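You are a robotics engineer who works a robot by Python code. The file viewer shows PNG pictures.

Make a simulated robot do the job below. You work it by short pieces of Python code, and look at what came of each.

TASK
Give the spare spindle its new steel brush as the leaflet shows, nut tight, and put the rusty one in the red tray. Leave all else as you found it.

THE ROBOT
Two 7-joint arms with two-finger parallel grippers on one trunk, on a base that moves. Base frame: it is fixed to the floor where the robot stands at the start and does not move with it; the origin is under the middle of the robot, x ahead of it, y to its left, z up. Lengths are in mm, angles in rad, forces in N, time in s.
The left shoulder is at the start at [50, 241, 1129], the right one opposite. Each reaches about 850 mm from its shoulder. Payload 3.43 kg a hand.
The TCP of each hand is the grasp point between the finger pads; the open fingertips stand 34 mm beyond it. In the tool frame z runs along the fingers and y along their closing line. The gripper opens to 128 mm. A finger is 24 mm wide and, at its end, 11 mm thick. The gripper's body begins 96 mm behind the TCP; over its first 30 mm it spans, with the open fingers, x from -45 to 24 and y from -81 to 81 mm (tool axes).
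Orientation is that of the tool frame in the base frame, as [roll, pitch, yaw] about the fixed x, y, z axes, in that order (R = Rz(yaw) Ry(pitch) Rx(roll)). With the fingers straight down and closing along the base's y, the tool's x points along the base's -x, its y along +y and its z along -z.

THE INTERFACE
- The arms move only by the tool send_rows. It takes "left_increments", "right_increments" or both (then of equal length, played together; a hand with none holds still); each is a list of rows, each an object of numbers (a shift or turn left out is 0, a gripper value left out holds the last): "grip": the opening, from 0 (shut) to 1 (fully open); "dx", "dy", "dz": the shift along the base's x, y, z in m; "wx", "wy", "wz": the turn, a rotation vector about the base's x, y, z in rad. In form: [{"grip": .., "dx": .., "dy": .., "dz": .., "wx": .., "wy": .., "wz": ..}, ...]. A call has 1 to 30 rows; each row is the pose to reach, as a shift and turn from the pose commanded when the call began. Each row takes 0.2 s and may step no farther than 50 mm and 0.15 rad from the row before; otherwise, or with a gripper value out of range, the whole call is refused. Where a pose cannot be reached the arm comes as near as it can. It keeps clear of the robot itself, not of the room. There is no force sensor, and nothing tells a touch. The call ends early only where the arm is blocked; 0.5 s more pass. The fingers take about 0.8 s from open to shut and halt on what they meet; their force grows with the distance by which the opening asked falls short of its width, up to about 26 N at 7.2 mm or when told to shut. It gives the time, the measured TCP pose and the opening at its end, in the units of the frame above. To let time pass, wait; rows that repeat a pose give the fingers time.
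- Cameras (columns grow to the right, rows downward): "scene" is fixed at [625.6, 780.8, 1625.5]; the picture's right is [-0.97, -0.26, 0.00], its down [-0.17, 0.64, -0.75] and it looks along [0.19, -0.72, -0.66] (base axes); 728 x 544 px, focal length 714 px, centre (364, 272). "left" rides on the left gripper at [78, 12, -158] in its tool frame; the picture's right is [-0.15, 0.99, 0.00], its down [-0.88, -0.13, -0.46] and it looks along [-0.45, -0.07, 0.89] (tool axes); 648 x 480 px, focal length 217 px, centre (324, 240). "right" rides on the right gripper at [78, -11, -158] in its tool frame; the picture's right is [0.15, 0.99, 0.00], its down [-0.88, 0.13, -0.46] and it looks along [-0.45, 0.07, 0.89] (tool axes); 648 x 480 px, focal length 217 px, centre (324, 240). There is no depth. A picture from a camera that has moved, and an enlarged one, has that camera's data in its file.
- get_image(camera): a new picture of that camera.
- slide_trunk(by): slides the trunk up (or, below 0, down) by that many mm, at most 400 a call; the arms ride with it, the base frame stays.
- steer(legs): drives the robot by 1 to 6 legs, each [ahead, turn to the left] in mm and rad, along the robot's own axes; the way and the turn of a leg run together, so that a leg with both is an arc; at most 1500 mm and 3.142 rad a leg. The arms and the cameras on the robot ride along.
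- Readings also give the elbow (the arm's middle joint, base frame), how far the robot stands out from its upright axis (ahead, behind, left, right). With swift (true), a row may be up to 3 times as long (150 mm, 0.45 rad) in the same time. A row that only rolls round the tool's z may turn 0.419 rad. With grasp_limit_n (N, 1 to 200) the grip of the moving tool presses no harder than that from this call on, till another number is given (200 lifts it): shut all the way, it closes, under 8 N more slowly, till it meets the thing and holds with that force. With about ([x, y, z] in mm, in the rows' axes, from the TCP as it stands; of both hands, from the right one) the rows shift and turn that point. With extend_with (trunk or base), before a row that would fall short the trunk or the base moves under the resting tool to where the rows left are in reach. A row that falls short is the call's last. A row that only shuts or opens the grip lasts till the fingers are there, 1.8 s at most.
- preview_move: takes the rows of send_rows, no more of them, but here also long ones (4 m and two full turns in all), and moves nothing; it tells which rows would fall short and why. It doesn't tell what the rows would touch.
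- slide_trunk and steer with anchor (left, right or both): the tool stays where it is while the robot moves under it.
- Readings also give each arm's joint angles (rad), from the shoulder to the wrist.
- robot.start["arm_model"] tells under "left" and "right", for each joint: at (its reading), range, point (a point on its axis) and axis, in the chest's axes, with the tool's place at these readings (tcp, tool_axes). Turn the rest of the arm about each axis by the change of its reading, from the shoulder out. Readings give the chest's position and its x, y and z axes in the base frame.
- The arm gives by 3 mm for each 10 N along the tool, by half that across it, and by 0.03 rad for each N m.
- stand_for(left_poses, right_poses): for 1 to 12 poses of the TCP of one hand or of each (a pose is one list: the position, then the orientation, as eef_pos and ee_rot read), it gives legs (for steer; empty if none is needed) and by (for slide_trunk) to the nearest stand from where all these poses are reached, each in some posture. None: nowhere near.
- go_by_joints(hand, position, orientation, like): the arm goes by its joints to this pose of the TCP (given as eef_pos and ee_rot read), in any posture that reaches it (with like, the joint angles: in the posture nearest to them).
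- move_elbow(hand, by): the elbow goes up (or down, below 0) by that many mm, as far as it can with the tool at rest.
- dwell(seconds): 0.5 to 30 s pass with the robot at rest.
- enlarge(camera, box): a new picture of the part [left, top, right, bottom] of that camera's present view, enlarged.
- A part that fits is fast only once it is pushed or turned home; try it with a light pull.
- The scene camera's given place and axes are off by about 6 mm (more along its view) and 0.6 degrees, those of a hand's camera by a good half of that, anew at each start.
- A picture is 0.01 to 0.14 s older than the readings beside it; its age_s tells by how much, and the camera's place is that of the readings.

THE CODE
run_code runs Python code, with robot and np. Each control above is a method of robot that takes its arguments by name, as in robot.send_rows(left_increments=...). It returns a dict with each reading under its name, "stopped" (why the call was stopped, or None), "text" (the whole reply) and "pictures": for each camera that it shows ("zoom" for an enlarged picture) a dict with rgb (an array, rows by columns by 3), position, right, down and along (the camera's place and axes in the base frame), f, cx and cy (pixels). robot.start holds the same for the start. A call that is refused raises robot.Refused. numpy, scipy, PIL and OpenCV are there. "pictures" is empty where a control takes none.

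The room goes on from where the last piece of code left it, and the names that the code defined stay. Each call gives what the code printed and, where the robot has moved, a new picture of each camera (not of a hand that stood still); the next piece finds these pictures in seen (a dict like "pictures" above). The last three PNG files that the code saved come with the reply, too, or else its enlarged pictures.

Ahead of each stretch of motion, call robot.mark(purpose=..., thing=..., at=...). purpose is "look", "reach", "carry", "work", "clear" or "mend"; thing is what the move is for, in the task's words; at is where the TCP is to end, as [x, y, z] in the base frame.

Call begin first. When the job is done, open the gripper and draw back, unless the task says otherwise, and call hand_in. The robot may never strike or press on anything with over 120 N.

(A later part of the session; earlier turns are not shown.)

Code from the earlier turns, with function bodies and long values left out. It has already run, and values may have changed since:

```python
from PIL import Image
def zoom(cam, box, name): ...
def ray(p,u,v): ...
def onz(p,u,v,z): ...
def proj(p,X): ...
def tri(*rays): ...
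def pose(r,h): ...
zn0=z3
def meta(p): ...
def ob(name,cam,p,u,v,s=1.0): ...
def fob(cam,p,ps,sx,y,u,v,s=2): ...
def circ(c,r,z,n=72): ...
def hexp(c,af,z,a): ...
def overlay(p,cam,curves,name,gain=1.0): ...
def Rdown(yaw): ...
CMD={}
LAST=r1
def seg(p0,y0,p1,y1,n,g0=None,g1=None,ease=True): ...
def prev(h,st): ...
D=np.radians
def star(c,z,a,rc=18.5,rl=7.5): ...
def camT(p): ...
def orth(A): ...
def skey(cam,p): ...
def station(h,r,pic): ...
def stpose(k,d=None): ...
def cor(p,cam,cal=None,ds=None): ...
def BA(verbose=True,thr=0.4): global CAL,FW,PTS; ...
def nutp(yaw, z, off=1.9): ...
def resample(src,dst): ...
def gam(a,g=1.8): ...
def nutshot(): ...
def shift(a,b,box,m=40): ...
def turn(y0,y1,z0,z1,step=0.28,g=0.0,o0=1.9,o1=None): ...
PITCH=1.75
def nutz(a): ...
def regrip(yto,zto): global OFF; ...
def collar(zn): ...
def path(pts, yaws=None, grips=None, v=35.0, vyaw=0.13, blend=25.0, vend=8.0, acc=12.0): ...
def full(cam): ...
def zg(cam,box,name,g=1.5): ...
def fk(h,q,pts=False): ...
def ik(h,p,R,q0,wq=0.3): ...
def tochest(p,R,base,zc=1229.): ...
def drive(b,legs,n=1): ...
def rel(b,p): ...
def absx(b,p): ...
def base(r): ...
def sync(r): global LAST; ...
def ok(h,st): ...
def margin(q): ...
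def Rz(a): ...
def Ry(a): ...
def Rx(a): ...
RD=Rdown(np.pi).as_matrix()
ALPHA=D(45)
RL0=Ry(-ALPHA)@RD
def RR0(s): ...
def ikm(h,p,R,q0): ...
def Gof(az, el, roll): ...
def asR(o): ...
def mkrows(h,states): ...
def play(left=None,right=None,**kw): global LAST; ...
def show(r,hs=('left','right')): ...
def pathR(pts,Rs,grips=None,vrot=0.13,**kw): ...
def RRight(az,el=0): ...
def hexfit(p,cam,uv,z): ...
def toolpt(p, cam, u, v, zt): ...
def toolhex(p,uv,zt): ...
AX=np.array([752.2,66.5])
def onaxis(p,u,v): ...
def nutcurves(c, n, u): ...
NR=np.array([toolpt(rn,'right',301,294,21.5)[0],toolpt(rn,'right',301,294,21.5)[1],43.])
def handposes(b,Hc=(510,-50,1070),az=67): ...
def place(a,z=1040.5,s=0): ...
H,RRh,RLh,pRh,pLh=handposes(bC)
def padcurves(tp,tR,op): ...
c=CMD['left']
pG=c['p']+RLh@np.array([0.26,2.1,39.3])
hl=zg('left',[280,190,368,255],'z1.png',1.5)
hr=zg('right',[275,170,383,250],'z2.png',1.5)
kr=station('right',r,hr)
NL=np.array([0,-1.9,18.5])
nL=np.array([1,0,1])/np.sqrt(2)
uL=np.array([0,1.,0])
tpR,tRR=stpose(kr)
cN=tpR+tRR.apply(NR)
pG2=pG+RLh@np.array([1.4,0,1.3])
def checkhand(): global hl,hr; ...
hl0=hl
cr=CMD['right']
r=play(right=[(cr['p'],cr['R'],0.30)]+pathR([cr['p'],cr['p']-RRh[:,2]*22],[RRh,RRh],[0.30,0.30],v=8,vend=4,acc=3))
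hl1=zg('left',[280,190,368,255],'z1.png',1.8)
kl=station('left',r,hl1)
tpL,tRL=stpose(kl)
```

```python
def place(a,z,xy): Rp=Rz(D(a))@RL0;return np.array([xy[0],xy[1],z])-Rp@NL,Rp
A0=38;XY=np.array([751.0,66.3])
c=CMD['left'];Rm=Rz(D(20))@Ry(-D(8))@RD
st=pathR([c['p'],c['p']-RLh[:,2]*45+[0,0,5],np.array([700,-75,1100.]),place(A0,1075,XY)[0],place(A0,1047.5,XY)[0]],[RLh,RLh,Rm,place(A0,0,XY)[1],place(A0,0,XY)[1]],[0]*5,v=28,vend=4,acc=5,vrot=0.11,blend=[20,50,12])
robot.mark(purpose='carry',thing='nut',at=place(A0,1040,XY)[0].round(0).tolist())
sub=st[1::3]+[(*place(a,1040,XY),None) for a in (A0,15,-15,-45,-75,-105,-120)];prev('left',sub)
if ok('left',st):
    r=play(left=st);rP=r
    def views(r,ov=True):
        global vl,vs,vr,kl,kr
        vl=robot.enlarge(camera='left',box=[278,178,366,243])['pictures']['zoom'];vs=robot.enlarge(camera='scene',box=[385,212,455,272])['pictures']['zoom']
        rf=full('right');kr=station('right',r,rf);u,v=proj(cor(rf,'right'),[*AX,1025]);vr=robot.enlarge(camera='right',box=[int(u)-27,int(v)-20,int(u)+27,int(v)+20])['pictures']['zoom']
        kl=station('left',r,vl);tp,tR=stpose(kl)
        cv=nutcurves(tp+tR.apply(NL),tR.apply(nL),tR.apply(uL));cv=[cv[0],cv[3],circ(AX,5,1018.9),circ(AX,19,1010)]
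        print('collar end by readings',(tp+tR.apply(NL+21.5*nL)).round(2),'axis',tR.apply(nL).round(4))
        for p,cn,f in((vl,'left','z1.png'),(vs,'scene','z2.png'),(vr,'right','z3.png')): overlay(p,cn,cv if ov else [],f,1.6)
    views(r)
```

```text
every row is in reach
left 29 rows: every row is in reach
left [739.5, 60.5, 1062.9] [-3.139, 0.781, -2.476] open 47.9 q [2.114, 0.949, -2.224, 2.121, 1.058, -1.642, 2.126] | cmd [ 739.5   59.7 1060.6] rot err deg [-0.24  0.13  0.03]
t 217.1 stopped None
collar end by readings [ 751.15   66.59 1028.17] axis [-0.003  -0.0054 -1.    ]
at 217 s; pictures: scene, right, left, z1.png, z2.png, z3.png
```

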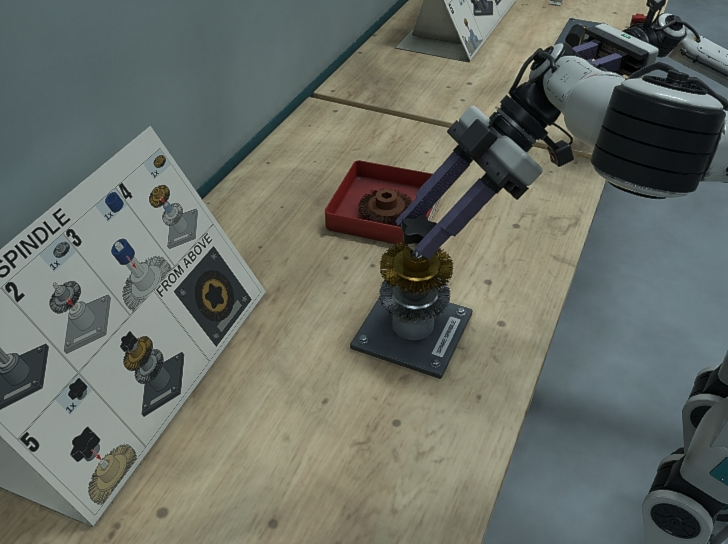

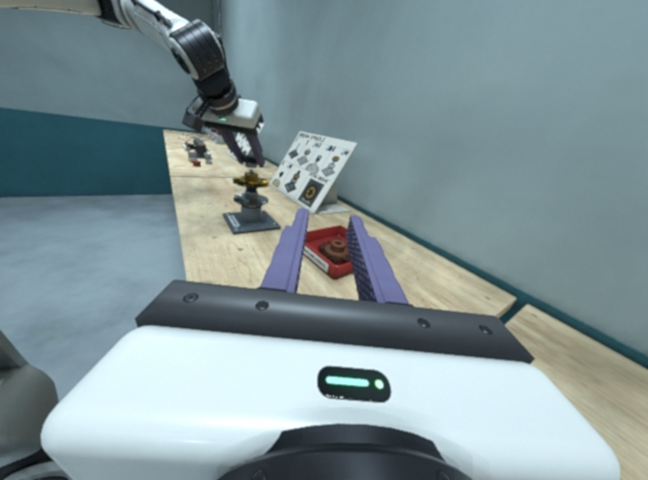

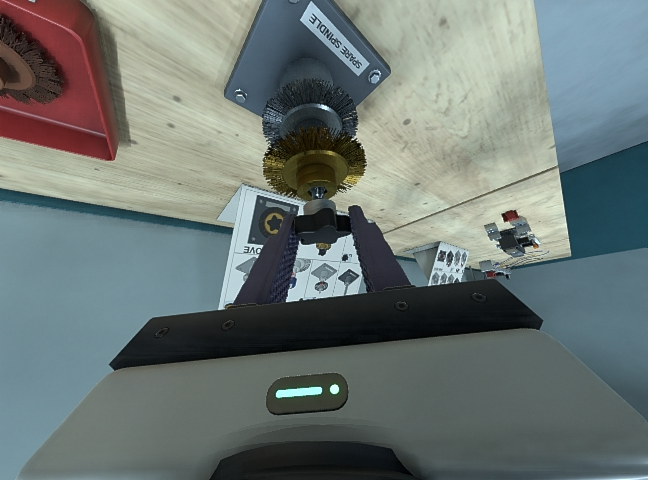

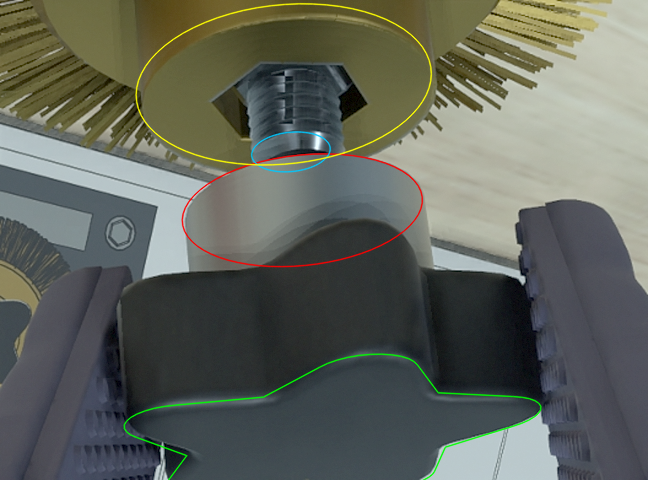

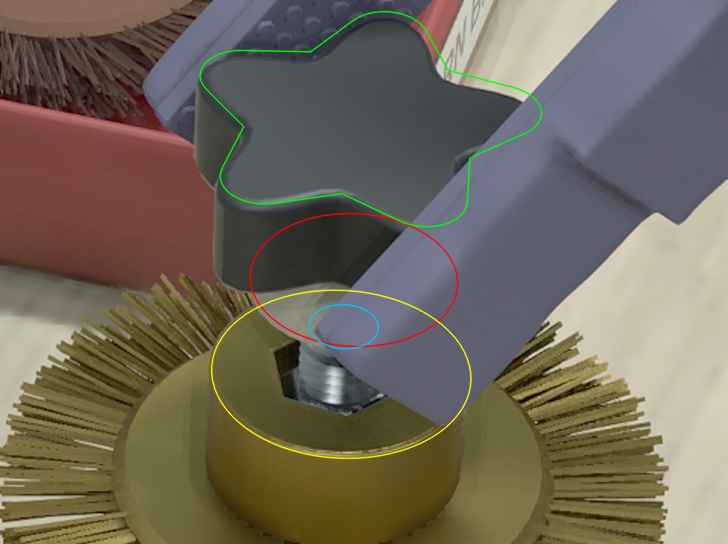

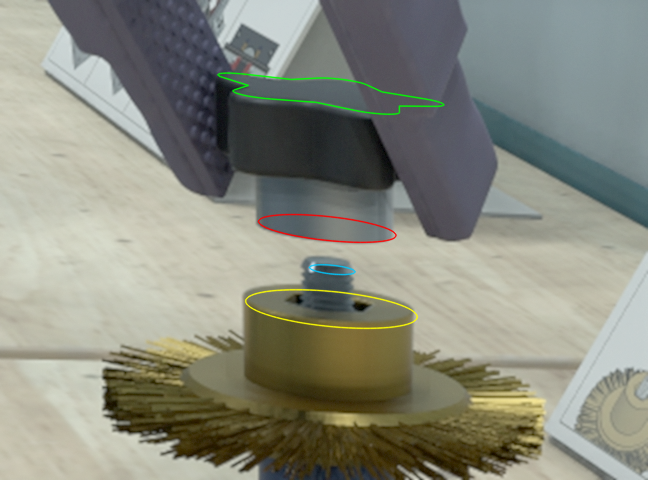

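```python
XY2=XY+[1.0,0.0]
st=[(*place(A0,z,xy),0.0) for z,xy in((1045,XY+[0.8,0]),(1042,XY2),(1039.7,XY2),(1038,XY2))]
r=play(left=st);views(r,False)
```

```text
left [740.8, 60.3, 1054.8] [-3.139, 0.782, -2.475] open 47.9 q [2.093, 0.944, -2.227, 2.115, 1.04, -1.635, 2.14] | cmd [ 740.5   59.7 1051.1] rot err deg [-0.2   0.09  0.09]
t 217.9 stopped None
collar end by readings [ 752.25   66.81 1020.07] axis [-0.0025 -0.0046 -1.    ]
at 218 s; pictures: scene, left, z1.png, z2.png, z3.png
```

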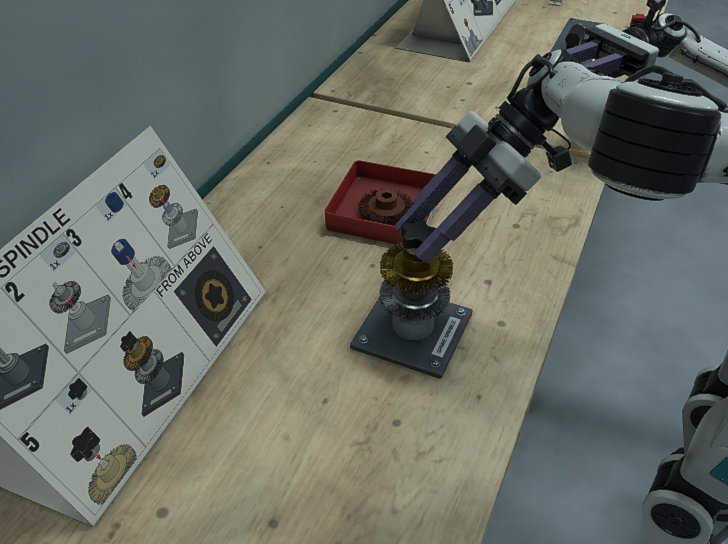

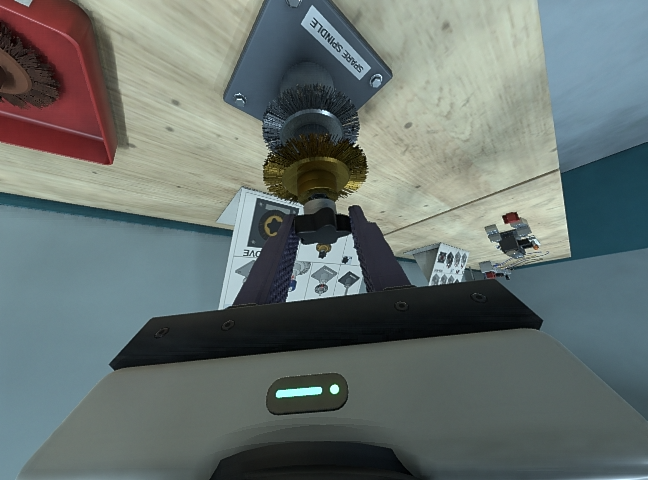

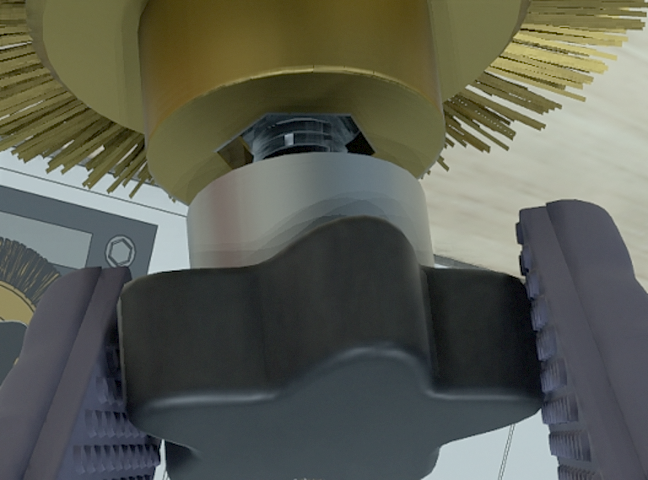

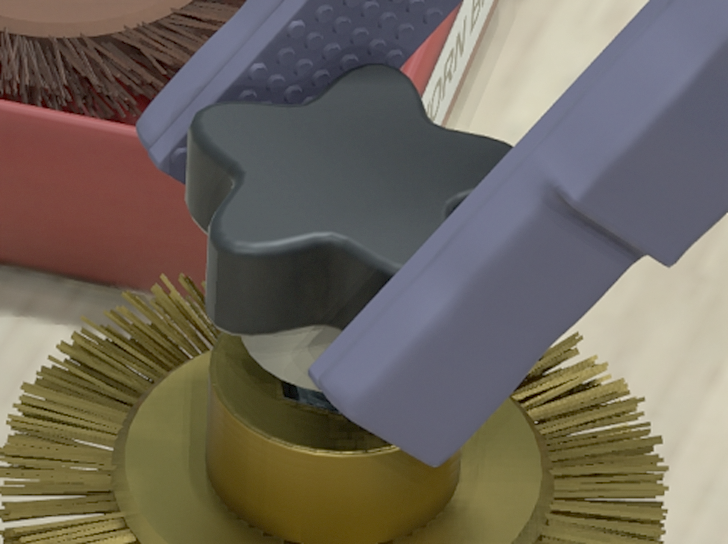

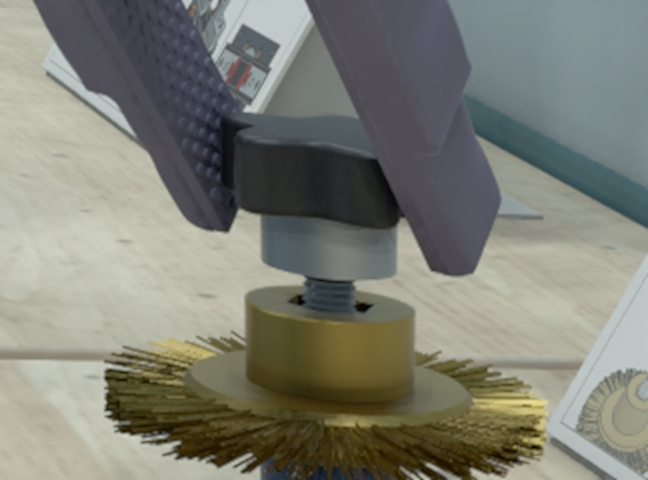

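```python
robot.mark(purpose='work',thing='nut',at=place(-110,1037.5,XY2)[0].round(0).tolist())
vs0,vr0,vl0=vs,vr,vl
def swing(a0,a1,z0,z1,xy0,xy1,step=7.):
    n=int(np.ceil(abs(a1-a0)/step));return [(*place(a0+(a1-a0)*i/n,z0+(z1-z0)*i/n,xy0+(xy1-xy0)*i/n),0.0) for i in range(1,n+1)]
st=swing(A0,-16,1038,1038.0,XY2,XY2+[-0.3,-0.2])
if ok('left',st):
    r=play(left=st);views(r,False)
```

```text
left 8 rows: every row is in reach
left [740.3, 72.1, 1054.7] [-3.14, 0.788, 2.866] open 47.9 q [2.11, 1.642, -2.133, 2.272, 0.958, -0.998, 0.866] | cmd [ 739.6   71.5 1051.1] rot err deg [-0.1  -0.13  0.15]
t 219.9 stopped None
collar end by readings [ 752.52   67.15 1020.51] axis [ 0.0019 -0.0018 -1.    ]
at 220 s; pictures: scene, right, left, z1.png, z2.png, z3.png
```

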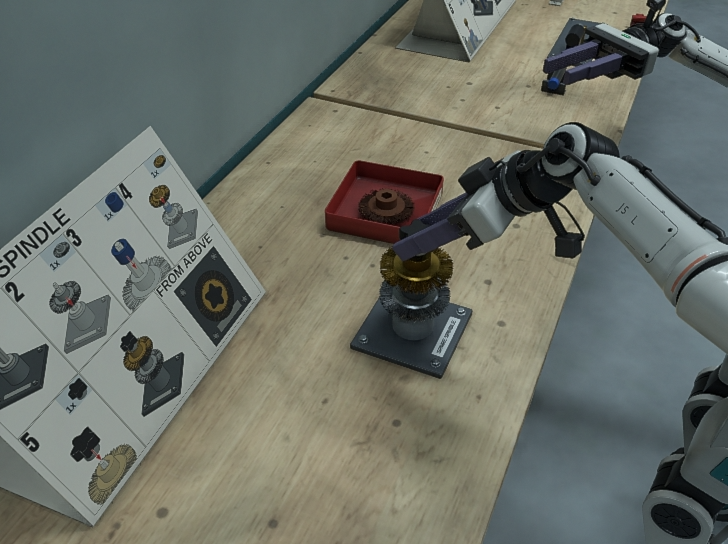

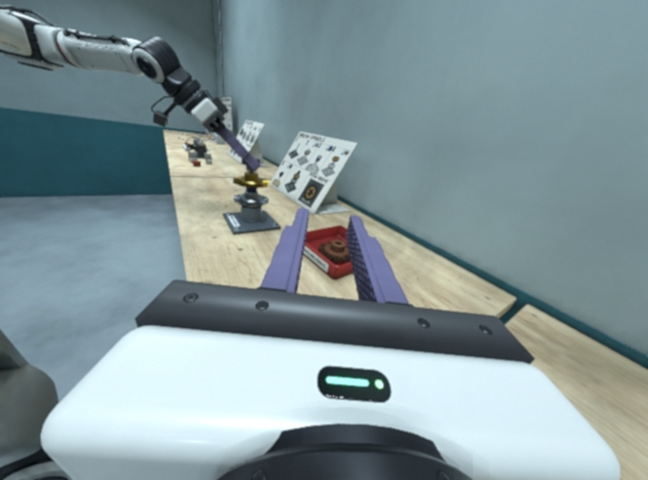

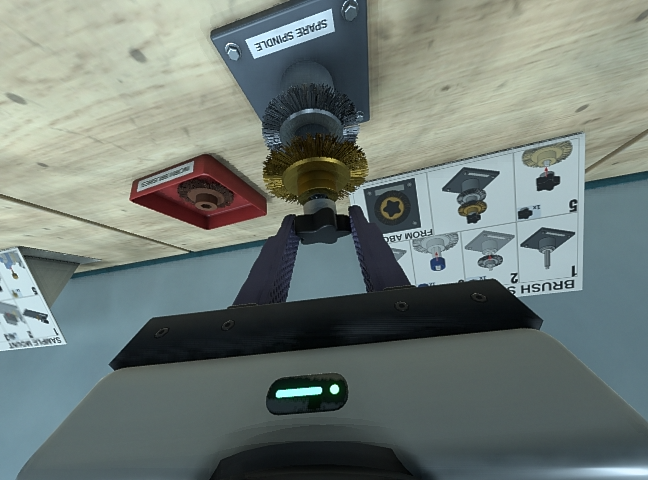

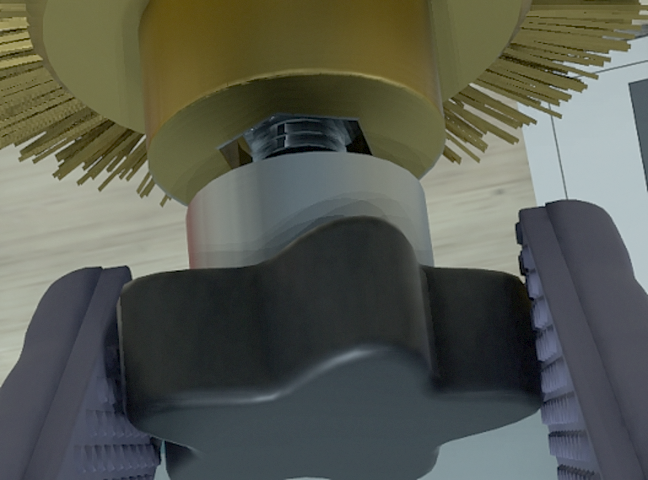

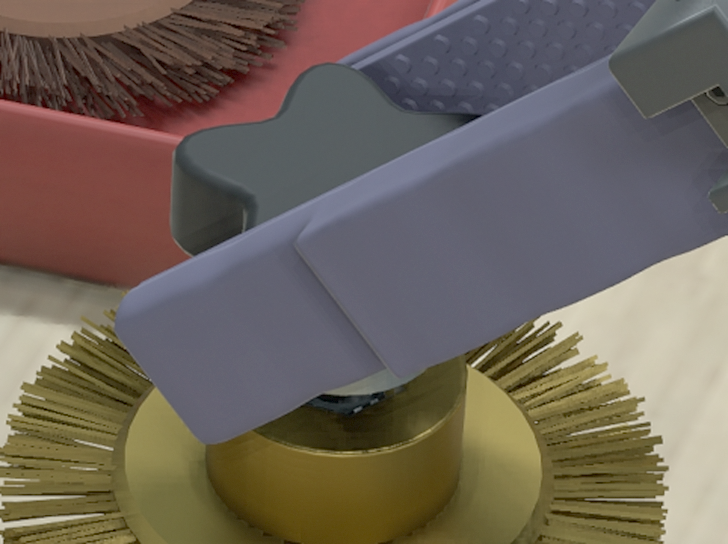

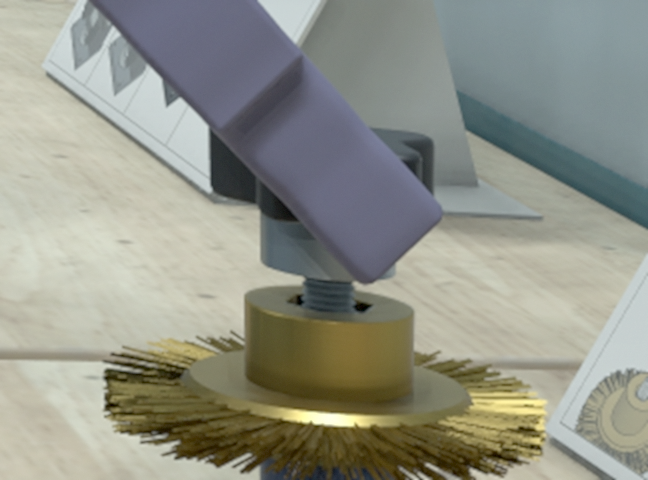

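```python
XY3=XY2+[-0.5,-0.6]
st=swing(-16,-106,1038,1038.0,XY2+[-0.3,-0.2],XY3,7.5)
if ok('left',st):
    r=play(left=st);views(r,False);vr1,vl1=vr,vl
    r=play(left=[(*place(-106,z,XY3),0.0) for z in(1040.5,1043)]);views(r,False)
    Image.fromarray(np.hstack([gam(x['rgb'][100:400,200:460],1.5) for x in(vr0,vr1,vr)])).save('z3.png')
    Image.fromarray(np.hstack([gam(x['rgb'][30:330,110:480],1.5) for x in(vl0,vl1,vl)])).save('z1.png')
```

```text
left 12 rows: every row is in reach
left [756.3, 78.6, 1054.3] [-3.139, 0.79, 1.293] open 48.2 q [1.84, 1.171, -2.04, 1.087, 2.553, -1.524, -1.724] | cmd [ 756.9   77.8 1051.1] rot err deg [-0.22  0.17 -0.02]
t 222.8 stopped None
collar end by readings [ 751.33   66.88 1019.37] axis [-0.003  -0.0028 -1.    ]
left [756.4, 78.5, 1054.3] [-3.139, 0.788, 1.289] open 48.2 q [1.843, 1.175, -2.039, 1.094, 2.548, -1.524, -1.721] | cmd [ 756.9   77.8 1056.1] rot err deg [-0.11  0.14 -0.25]
t 223.3 stopped None
collar end by readings [ 751.38   66.85 1019.37] axis [-0.0028 -0.0014 -1.    ]
at 223 s; pictures: scene, right, left, z2.png, z3.png, z1.png
```

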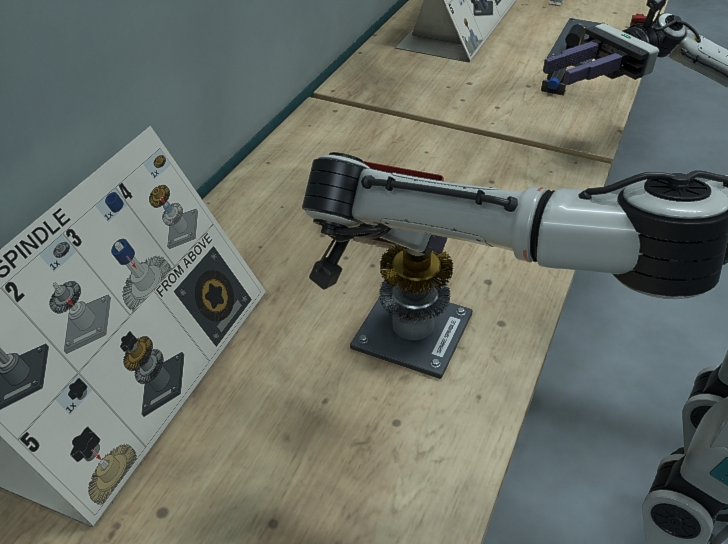

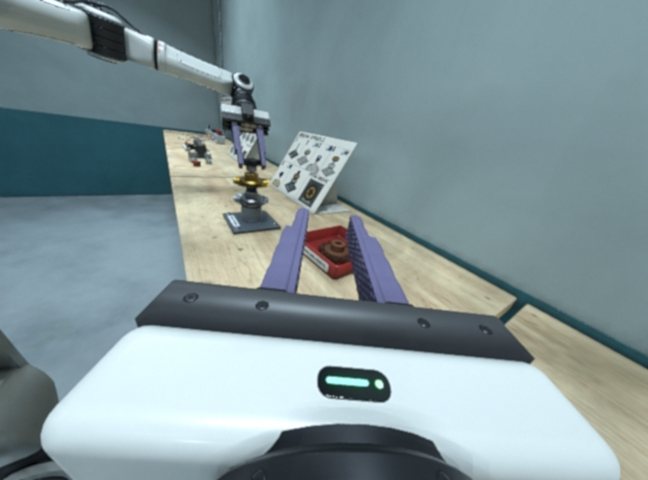

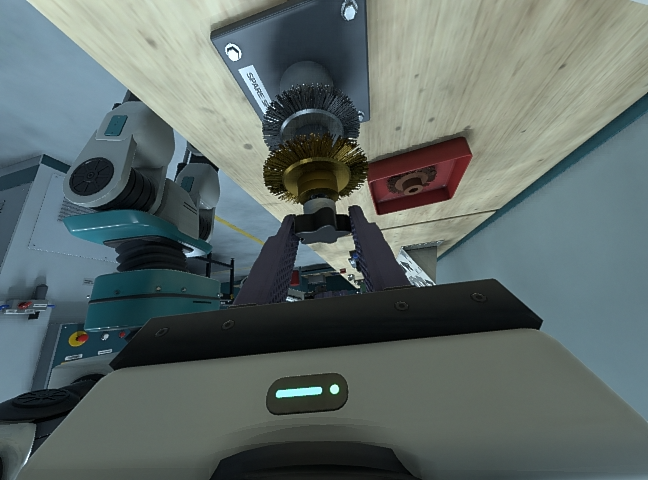

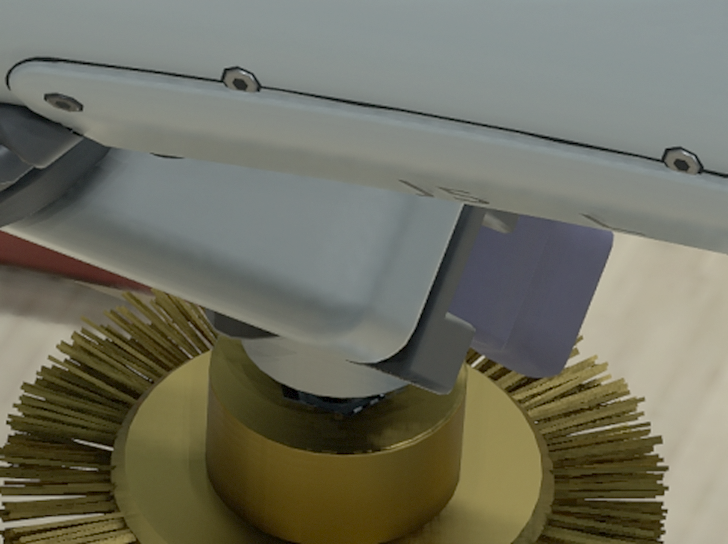

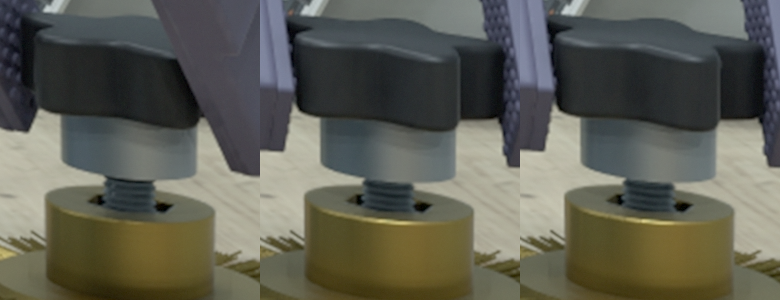

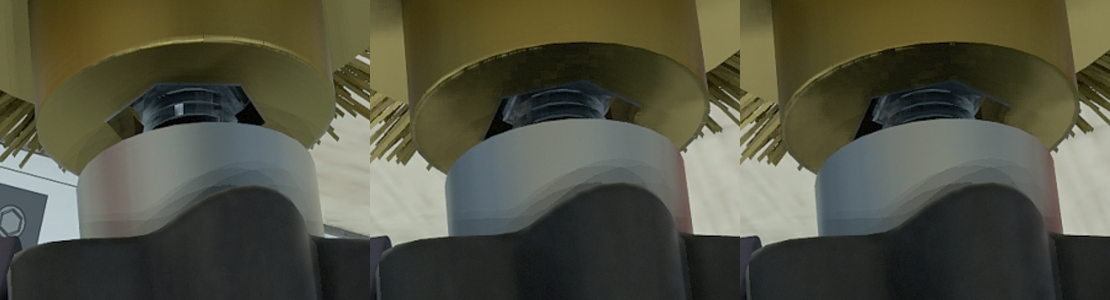

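```python
AXL=np.array([751.3,66.0])
p0,R0=place(-106,1041,XY3)
st=[(p0,R0,0.52)]
play(left=st)
YT=D(74);pT=nutp(YT,1057.5,-1.9);st=[]
for i in range(1,8):
    t=i/7;Rp=Rz(D(-106))@Ry(-ALPHA*(1-t))@RD
    ctr=np.array([*XY3,1041])*(1-t)+np.array([*AXL,1057.5-18.5])*t
    st.append((ctr-Rp@NL,Rp,0.52))
print(st[-1][0],pT)
if ok('left',st):
    r=play(left=st);CMD['left']['yaw']=YT;print(r['text'])
    zt1=nutshot();Image.fromarray(np.hstack([gam(zn0['rgb'][:420,150:560]),gam(zt1['rgb'][:420,150:560])])).save('z2.png')
    g=zg('left',[270,185,378,265],'z1.png',1.6);kl=station('left',r,g)
    def nutz_curves(ztop,a): return nutcurves(np.array([*AX,ztop-8]),np.array([0,0,-1.]),np.array([np.cos(a),np.sin(a),0]))
    overlay(g,'left',nutz_curves(1047.8,D(-16))[3:]+[circ(AX,31,992)],'z1.png',1.8);print(stpose(kl)[0])
    overlay(zt1,'scene',nutz_curves(1047.8,D(-16))[::3],'z3.png',1.8)
```

```text
left [757.8, 76.5, 1055.7] [-3.14, 0.788, 1.289] open 67.0 q [1.84, 1.168, -2.035, 1.086, 2.552, -1.525, -1.721] | cmd [ 756.9   77.8 1054.1] rot err deg [-0.13  0.1  -0.21]
t 224.2 stopped None
[ 753.12639722   65.47628902 1057.5       ] [ 753.12639722   65.47628902 1057.5       ]
left 7 rows: every row is in reach
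left [755.3, 66.7, 1059.7] [3.137, -0.003, 1.295] open 67.0 q [2.138, 1.03, -2.166, 1.543, 1.848, -1.484, -1.1] | cmd [ 753.1   65.5 1057.5] rot err deg [ 0.09 -0.3   0.2 ]
t 226.1 stopped None
time_s: 226.1
left_eef_pos: [755.3, 66.7, 1059.7]
left_ee_rot: [3.137, -0.003, 1.295]
left_opening: 67.0
left_joint angles: [2.138, 1.03, -2.166, 1.543, 1.848, -1.484, -1.1]
left_elbow: [518.5, 254.4, 1317.6]
right_eef_pos: [589.9, -412.4, 1068.3]
right_ee_rot: [1.225, -1.566, 2.752]
right_opening: 38.0
right_joint angles: [0.176, 0.564, -0.147, 1.899, -1.25, 0.908, -1.101]
right_elbow: [146.8, -573.0, 975.1]
left joints allow a turn about the tool's z of: [1.92, -4.189]
trunk travel left (down, up): [-404.0, -2.0]
robot x, y, heading: [166.2, -149.7, -0.326]
stands out: [551.0, 280.0, 567.0, 472.0]
chest position: [166.9, -151.7, 1232.1]
chest axes: [[0.9465, -0.3228, -0.0001], [0.3228, 0.9465, -0.0002], [0.0001, 0.0002, 1.0]]
[ 754.76553523   66.49631327 1059.83015424]
at 226 s; pictures: scene, right, left, z2.png, z1.png, z3.png
```

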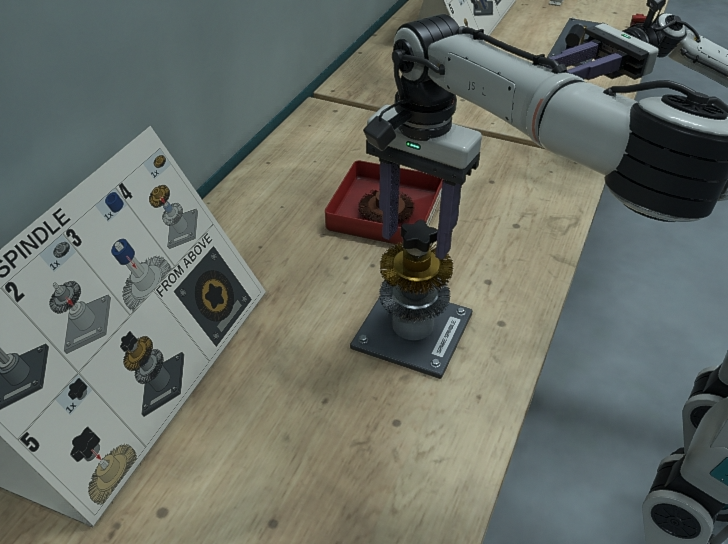

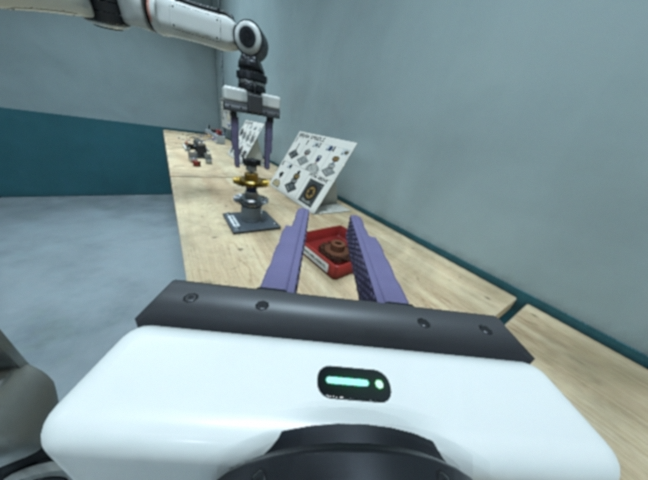

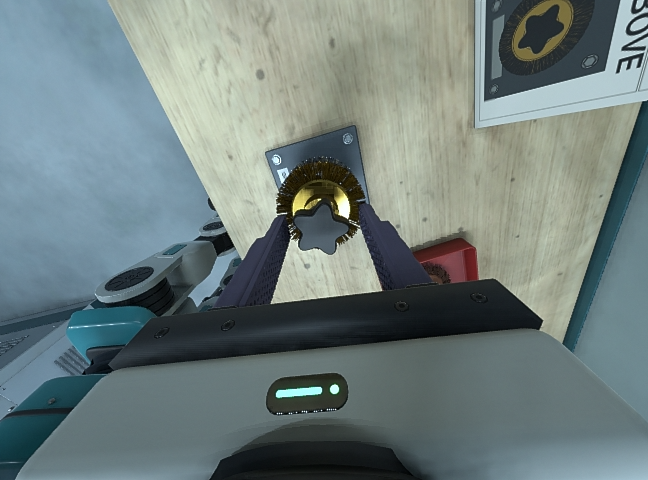

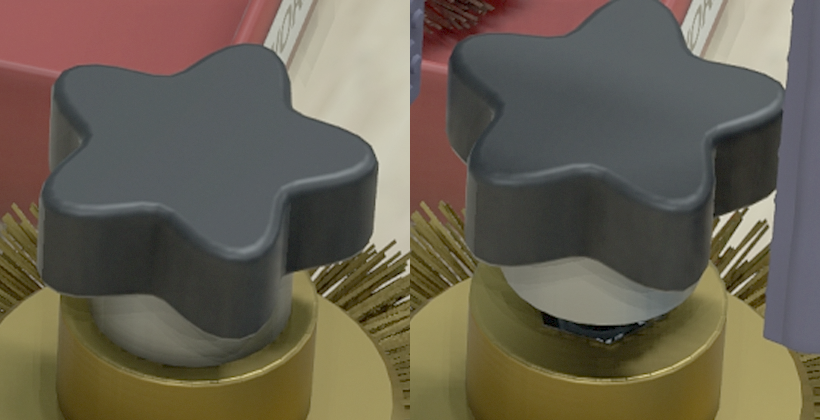

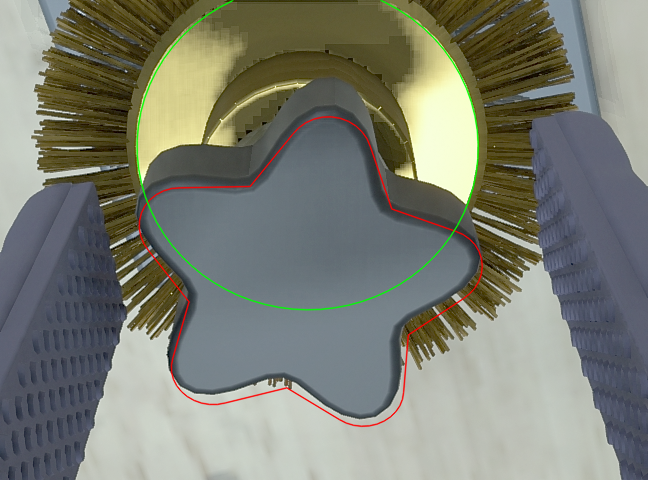

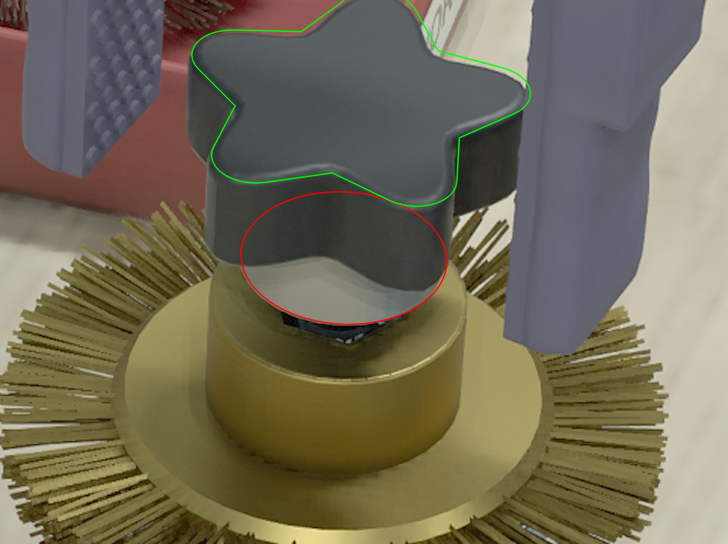

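```python
AXL=np.array([750.8,66.0]);OFF=-1.9;REM=1619.
def zrem(rem): return 1047.5+PITCH*rem/360
YA,YB=D(296.5),D(-27.5)
robot.mark(purpose='work',thing='nut',at=[751,66,1048])
y=D(72.5);p=nutp(y,zrem(REM),OFF)
play(left=[(p,y,0.46),(p,y,0.0)],grasp_limit_n=200)
r=play(left=turn(y,YB,zrem(REM),zrem(REM-100),o0=OFF));REM-=100
def stroke(ang=324):
    global REM
    regrip(YA,zrem(REM))
    r=play(left=turn(YA,YA-D(ang),zrem(REM),zrem(REM-ang),o0=OFF));REM-=ang;return r
def look(name='z2.png'):
    z=nutshot();Image.fromarray(np.hstack([gam(zn0['rgb'][:420,150:560]),gam(z['rgb'][:420,150:560])])).save(name)
    zg('left',[250,160,410,280],'z1.png',1.5);return z
r=stroke();zt2=look();print(REM,'expected collar edge row',367-5.336*PITCH*REM/360)
```

```text
left [752.6, 66.5, 1057.5] [-3.138, -0.001, 1.265] open 48.1 q [2.128, 1.028, -2.162, 1.541, 1.852, -1.485, -1.131] | cmd [ 752.6   65.4 1055.4] rot err deg [ 0.12  0.18 -0.02]
t 227.2 stopped None
left [749.8, 65.7, 1058.3] [-3.136, -0.001, -0.477] open 48.1 q [2.054, 1.058, -2.049, 1.557, 1.798, -1.529, -2.85] | cmd [ 749.9   64.3 1054.9] rot err deg [ 0.26 -0.2   0.17]
t 229.0 stopped None
left [754.3, 66.8, 1056.5] [-3.139, -0.001, -1.108] open 48.1 q [2.117, 1.037, -2.147, 1.545, 1.84, -1.487, 2.779] | cmd [ 752.5   66.8 1054.9] rot err deg [ 0.02 -0.16  0.02]
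t 233.9 stopped None
left [753.5, 68.3, 1054.5] [-3.14, -0.003, -0.48] open 48.1 q [1.925, 1.086, -1.873, 1.548, 1.731, -1.587, -2.854] | cmd [ 751.7   67.7 1053.3] rot err deg [ 0.   -0.19 -0.  ]
t 238.7 stopped None
1195.0 expected collar edge row 336.0030277777778
at 239 s; pictures: scene, left, z2.png, z1.png
```

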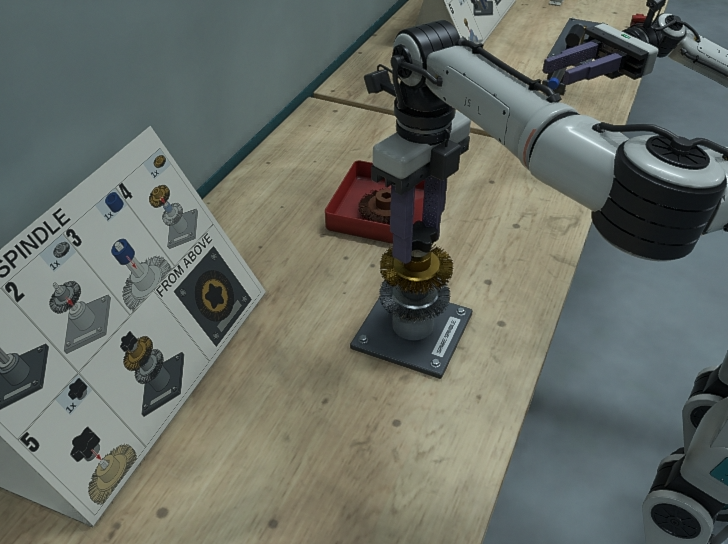

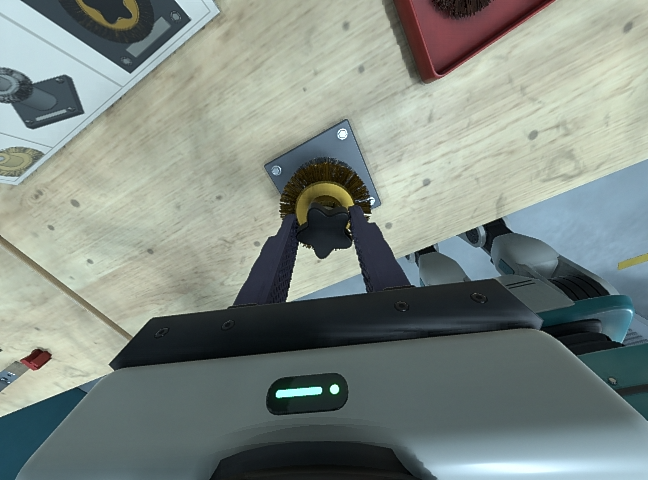

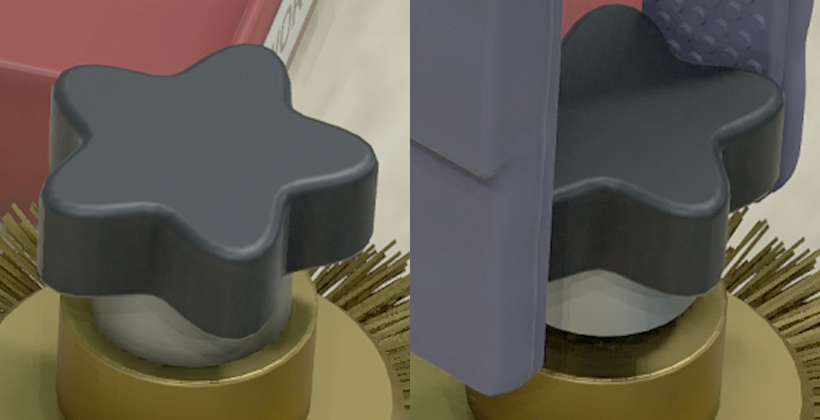

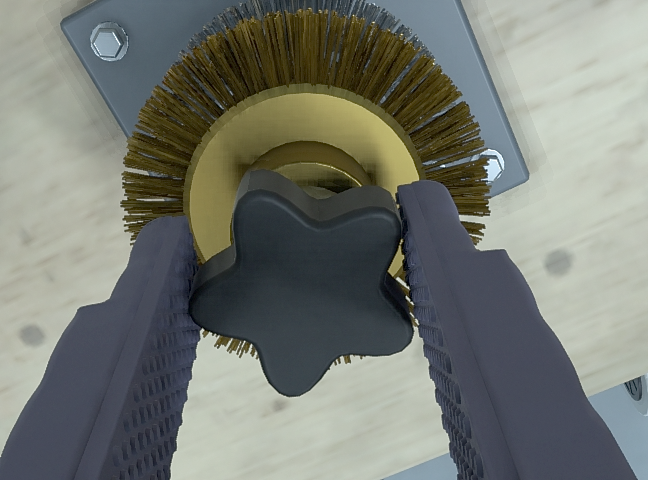

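```python
for i in range(3):
    r=stroke()
    if not 47<r['left_opening']<49.5: break
zt3=look();print(REM,'expected collar edge row',367-5.336*PITCH*REM/360)
```

```text
left [751.1, 65.8, 1056.0] [-3.139, 0.001, -1.111] open 48.1 q [2.129, 1.038, -2.157, 1.559, 1.841, -1.485, 2.789] | cmd [ 749.1   65.2 1053.3] rot err deg [ 0.12 -0.11 -0.16]
t 244.2 stopped None
left [753.5, 65.6, 1053.1] [-3.139, -0.003, -0.477] open 48.1 q [1.944, 1.079, -1.904, 1.555, 1.742, -1.573, -2.845] | cmd [ 749.9   64.3 1051.7] rot err deg [ 0.05 -0.22  0.17]
t 248.8 stopped None
left [752.9, 67.5, 1054.8] [-3.141, 0.002, -1.106] open 48.1 q [2.115, 1.035, -2.152, 1.541, 1.843, -1.484, 2.779] | cmd [ 752.5   66.8 1051.7] rot err deg [0.12 0.02 0.13]
t 254.1 stopped None
left [754.2, 67.7, 1052.3] [-3.141, 0.002, -0.479] open 48.1 q [1.925, 1.082, -1.881, 1.543, 1.735, -1.581, -2.855] | cmd [ 751.7   67.7 1050.2] rot err deg [0.08 0.09 0.06]
t 258.7 stopped None
left [751.7, 65.5, 1052.3] [-3.14, 0.003, -1.105] open 48.1 q [2.124, 1.037, -2.166, 1.56, 1.841, -1.473, 2.794] | cmd [ 749.1   65.2 1050.2] rot err deg [ 0.19 -0.    0.19]
t 263.9 stopped None
left [752.8, 65.3, 1050.9] [-3.141, 0.002, -0.475] open 48.1 q [1.946, 1.077, -1.913, 1.553, 1.745, -1.567, -2.843] | cmd [ 749.9   64.3 1048.6] rot err deg [0.08 0.09 0.28]
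t 268.5 stopped None
223.0 expected collar edge row 361.2156277777778
at 268 s; pictures: scene, left, z2.png, z1.png
```

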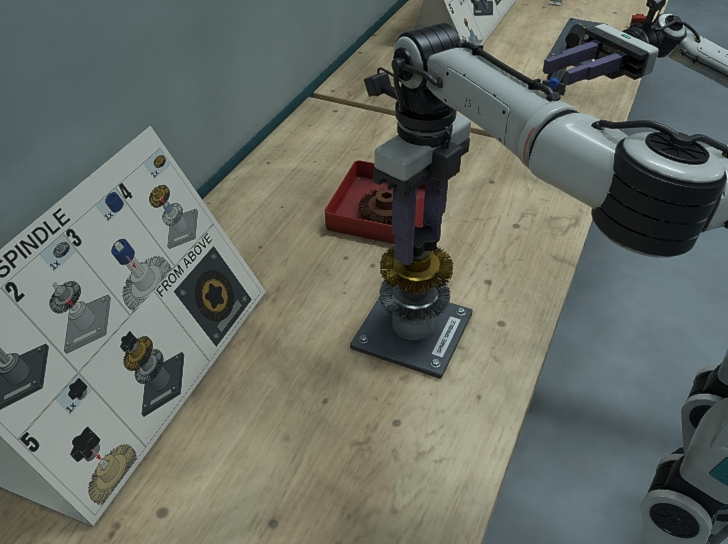

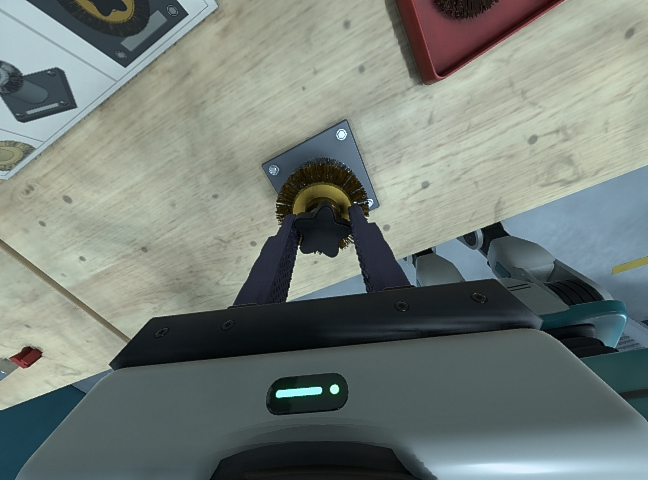

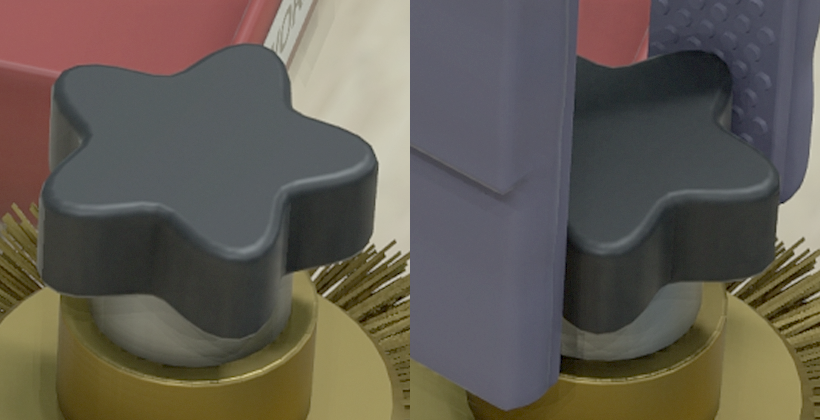

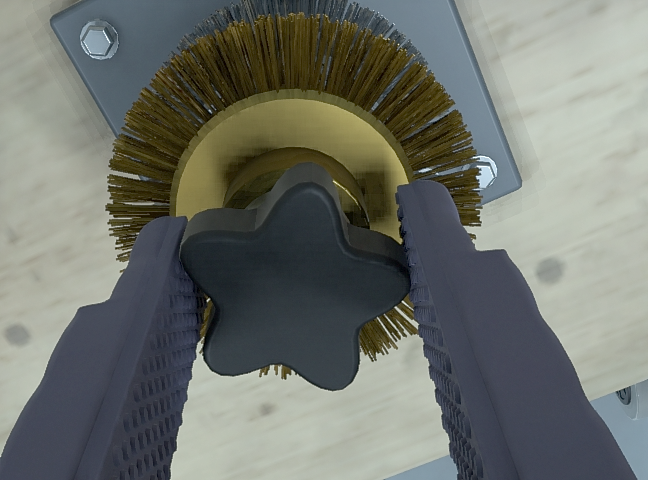

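```python
regrip(YA,zrem(REM))
GB=[270,190,378,270]
g0=zg('left',GB,'z3.png',1.6)
def lag(r): return np.degrees((pose(r,'left')[1]*CMD['left']['R'].inv()).as_rotvec()[2])
a=175
r=play(left=turn(YA,YA-D(a),zrem(REM),zrem(REM-a),o0=OFF))
while a<320 and lag(r)<0.7 and r['left_opening']<48.6:
    r=play(left=turn(YA-D(a),YA-D(a+18),zrem(REM-a),zrem(REM-a-18),step=0.11,o0=OFF));a+=18;print('turned',a,'lag',lag(r).round(2))
g1_=zg('left',GB,'z1.png',1.6);z=nutshot()
Image.fromarray(np.hstack([gam(g0['rgb'][:,100:560]),gam(g1_['rgb'][:,100:560])])).save('z1.png')
Image.fromarray(np.hstack([gam(zn0['rgb'][:420,150:560]),gam(z['rgb'][:420,150:560])])).save('z2.png')
```

```text
left [753.3, 65.7, 1049.9] [3.141, 0.0, -1.11] open 48.1 q [2.115, 1.035, -2.168, 1.545, 1.845, -1.466, 2.775] | cmd [ 752.5   66.8 1048.6] rot err deg [-0.02  0.03 -0.1 ]
t 273.8 stopped None
left [750.2, 67.2, 1048.9] [3.14, -0.001, 2.121] open 48.1 q [2.018, 1.073, -2.007, 1.564, 1.777, -1.536, -0.251] | cmd [ 749.2   65.  1047.7] rot err deg [ 0.1  -0.05  0.02]
t 276.5 stopped None
left [750.3, 67.7, 1048.8] [3.14, 0.0, 1.807] open 48.1 q [2.005, 1.077, -2.002, 1.564, 1.772, -1.531, -0.564] | cmd [ 749.    65.6 1047.6] rot err deg [ 0.02 -0.09  0.03]
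t 277.4 stopped None
turned 193 lag 0.03
left [750.1, 68.4, 1048.6] [3.14, 0.001, 1.492] open 48.1 q [1.983, 1.084, -1.967, 1.566, 1.758, -1.543, -0.88] | cmd [ 748.9   66.1 1047.6] rot err deg [-0.06 -0.09 -0.01]
t 278.3 stopped None
turned 211 lag -0.01
left [750.5, 68.8, 1048.5] [3.14, 0.0, 1.177] open 48.1 q [1.958, 1.087, -1.934, 1.562, 1.747, -1.555, -1.196] | cmd [ 749.    66.7 1047.5] rot err deg [-0.03 -0.08 -0.06]
t 279.3 stopped None
turned 229 lag -0.06
left [751.8, 68.5, 1049.2] [3.141, 0.0, 0.864] open 48.1 q [1.963, 1.087, -1.943, 1.56, 1.749, -1.552, -1.51] | cmd [ 749.4   67.2 1047.4] rot err deg [-0.02 -0.03  0.  ]
t 280.2 stopped None
turned 247 lag 0.0
left [751.3, 68.1, 1049.6] [3.14, 0.0, 0.555] open 48.1 q [1.939, 1.089, -1.909, 1.559, 1.738, -1.562, -1.82] | cmd [ 749.8   67.6 1047.3] rot err deg [-0.08 -0.05  0.3 ]
t 281.1 stopped None
turned 265 lag 0.3
left [752.3, 69.7, 1048.2] [3.139, 0.0, 0.24] open 48.1 q [1.946, 1.086, -1.92, 1.555, 1.742, -1.559, -2.135] | cmd [ 750.4   67.8 1047.2] rot err deg [-0.14 -0.03  0.25]
t 282.0 stopped None
turned 283 lag 0.25
left [752.8, 69.4, 1048.2] [3.14, -0.001, -0.066] open 48.1 q [1.922, 1.089, -1.888, 1.552, 1.731, -1.569, -2.443] | cmd [ 750.9   67.9 1047.1] rot err deg [-0.1  -0.05  0.72]
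t 282.9 stopped None
turned 301 lag 0.72
at 283 s; pictures: scene, left, z3.png, z1.png, z2.png
```

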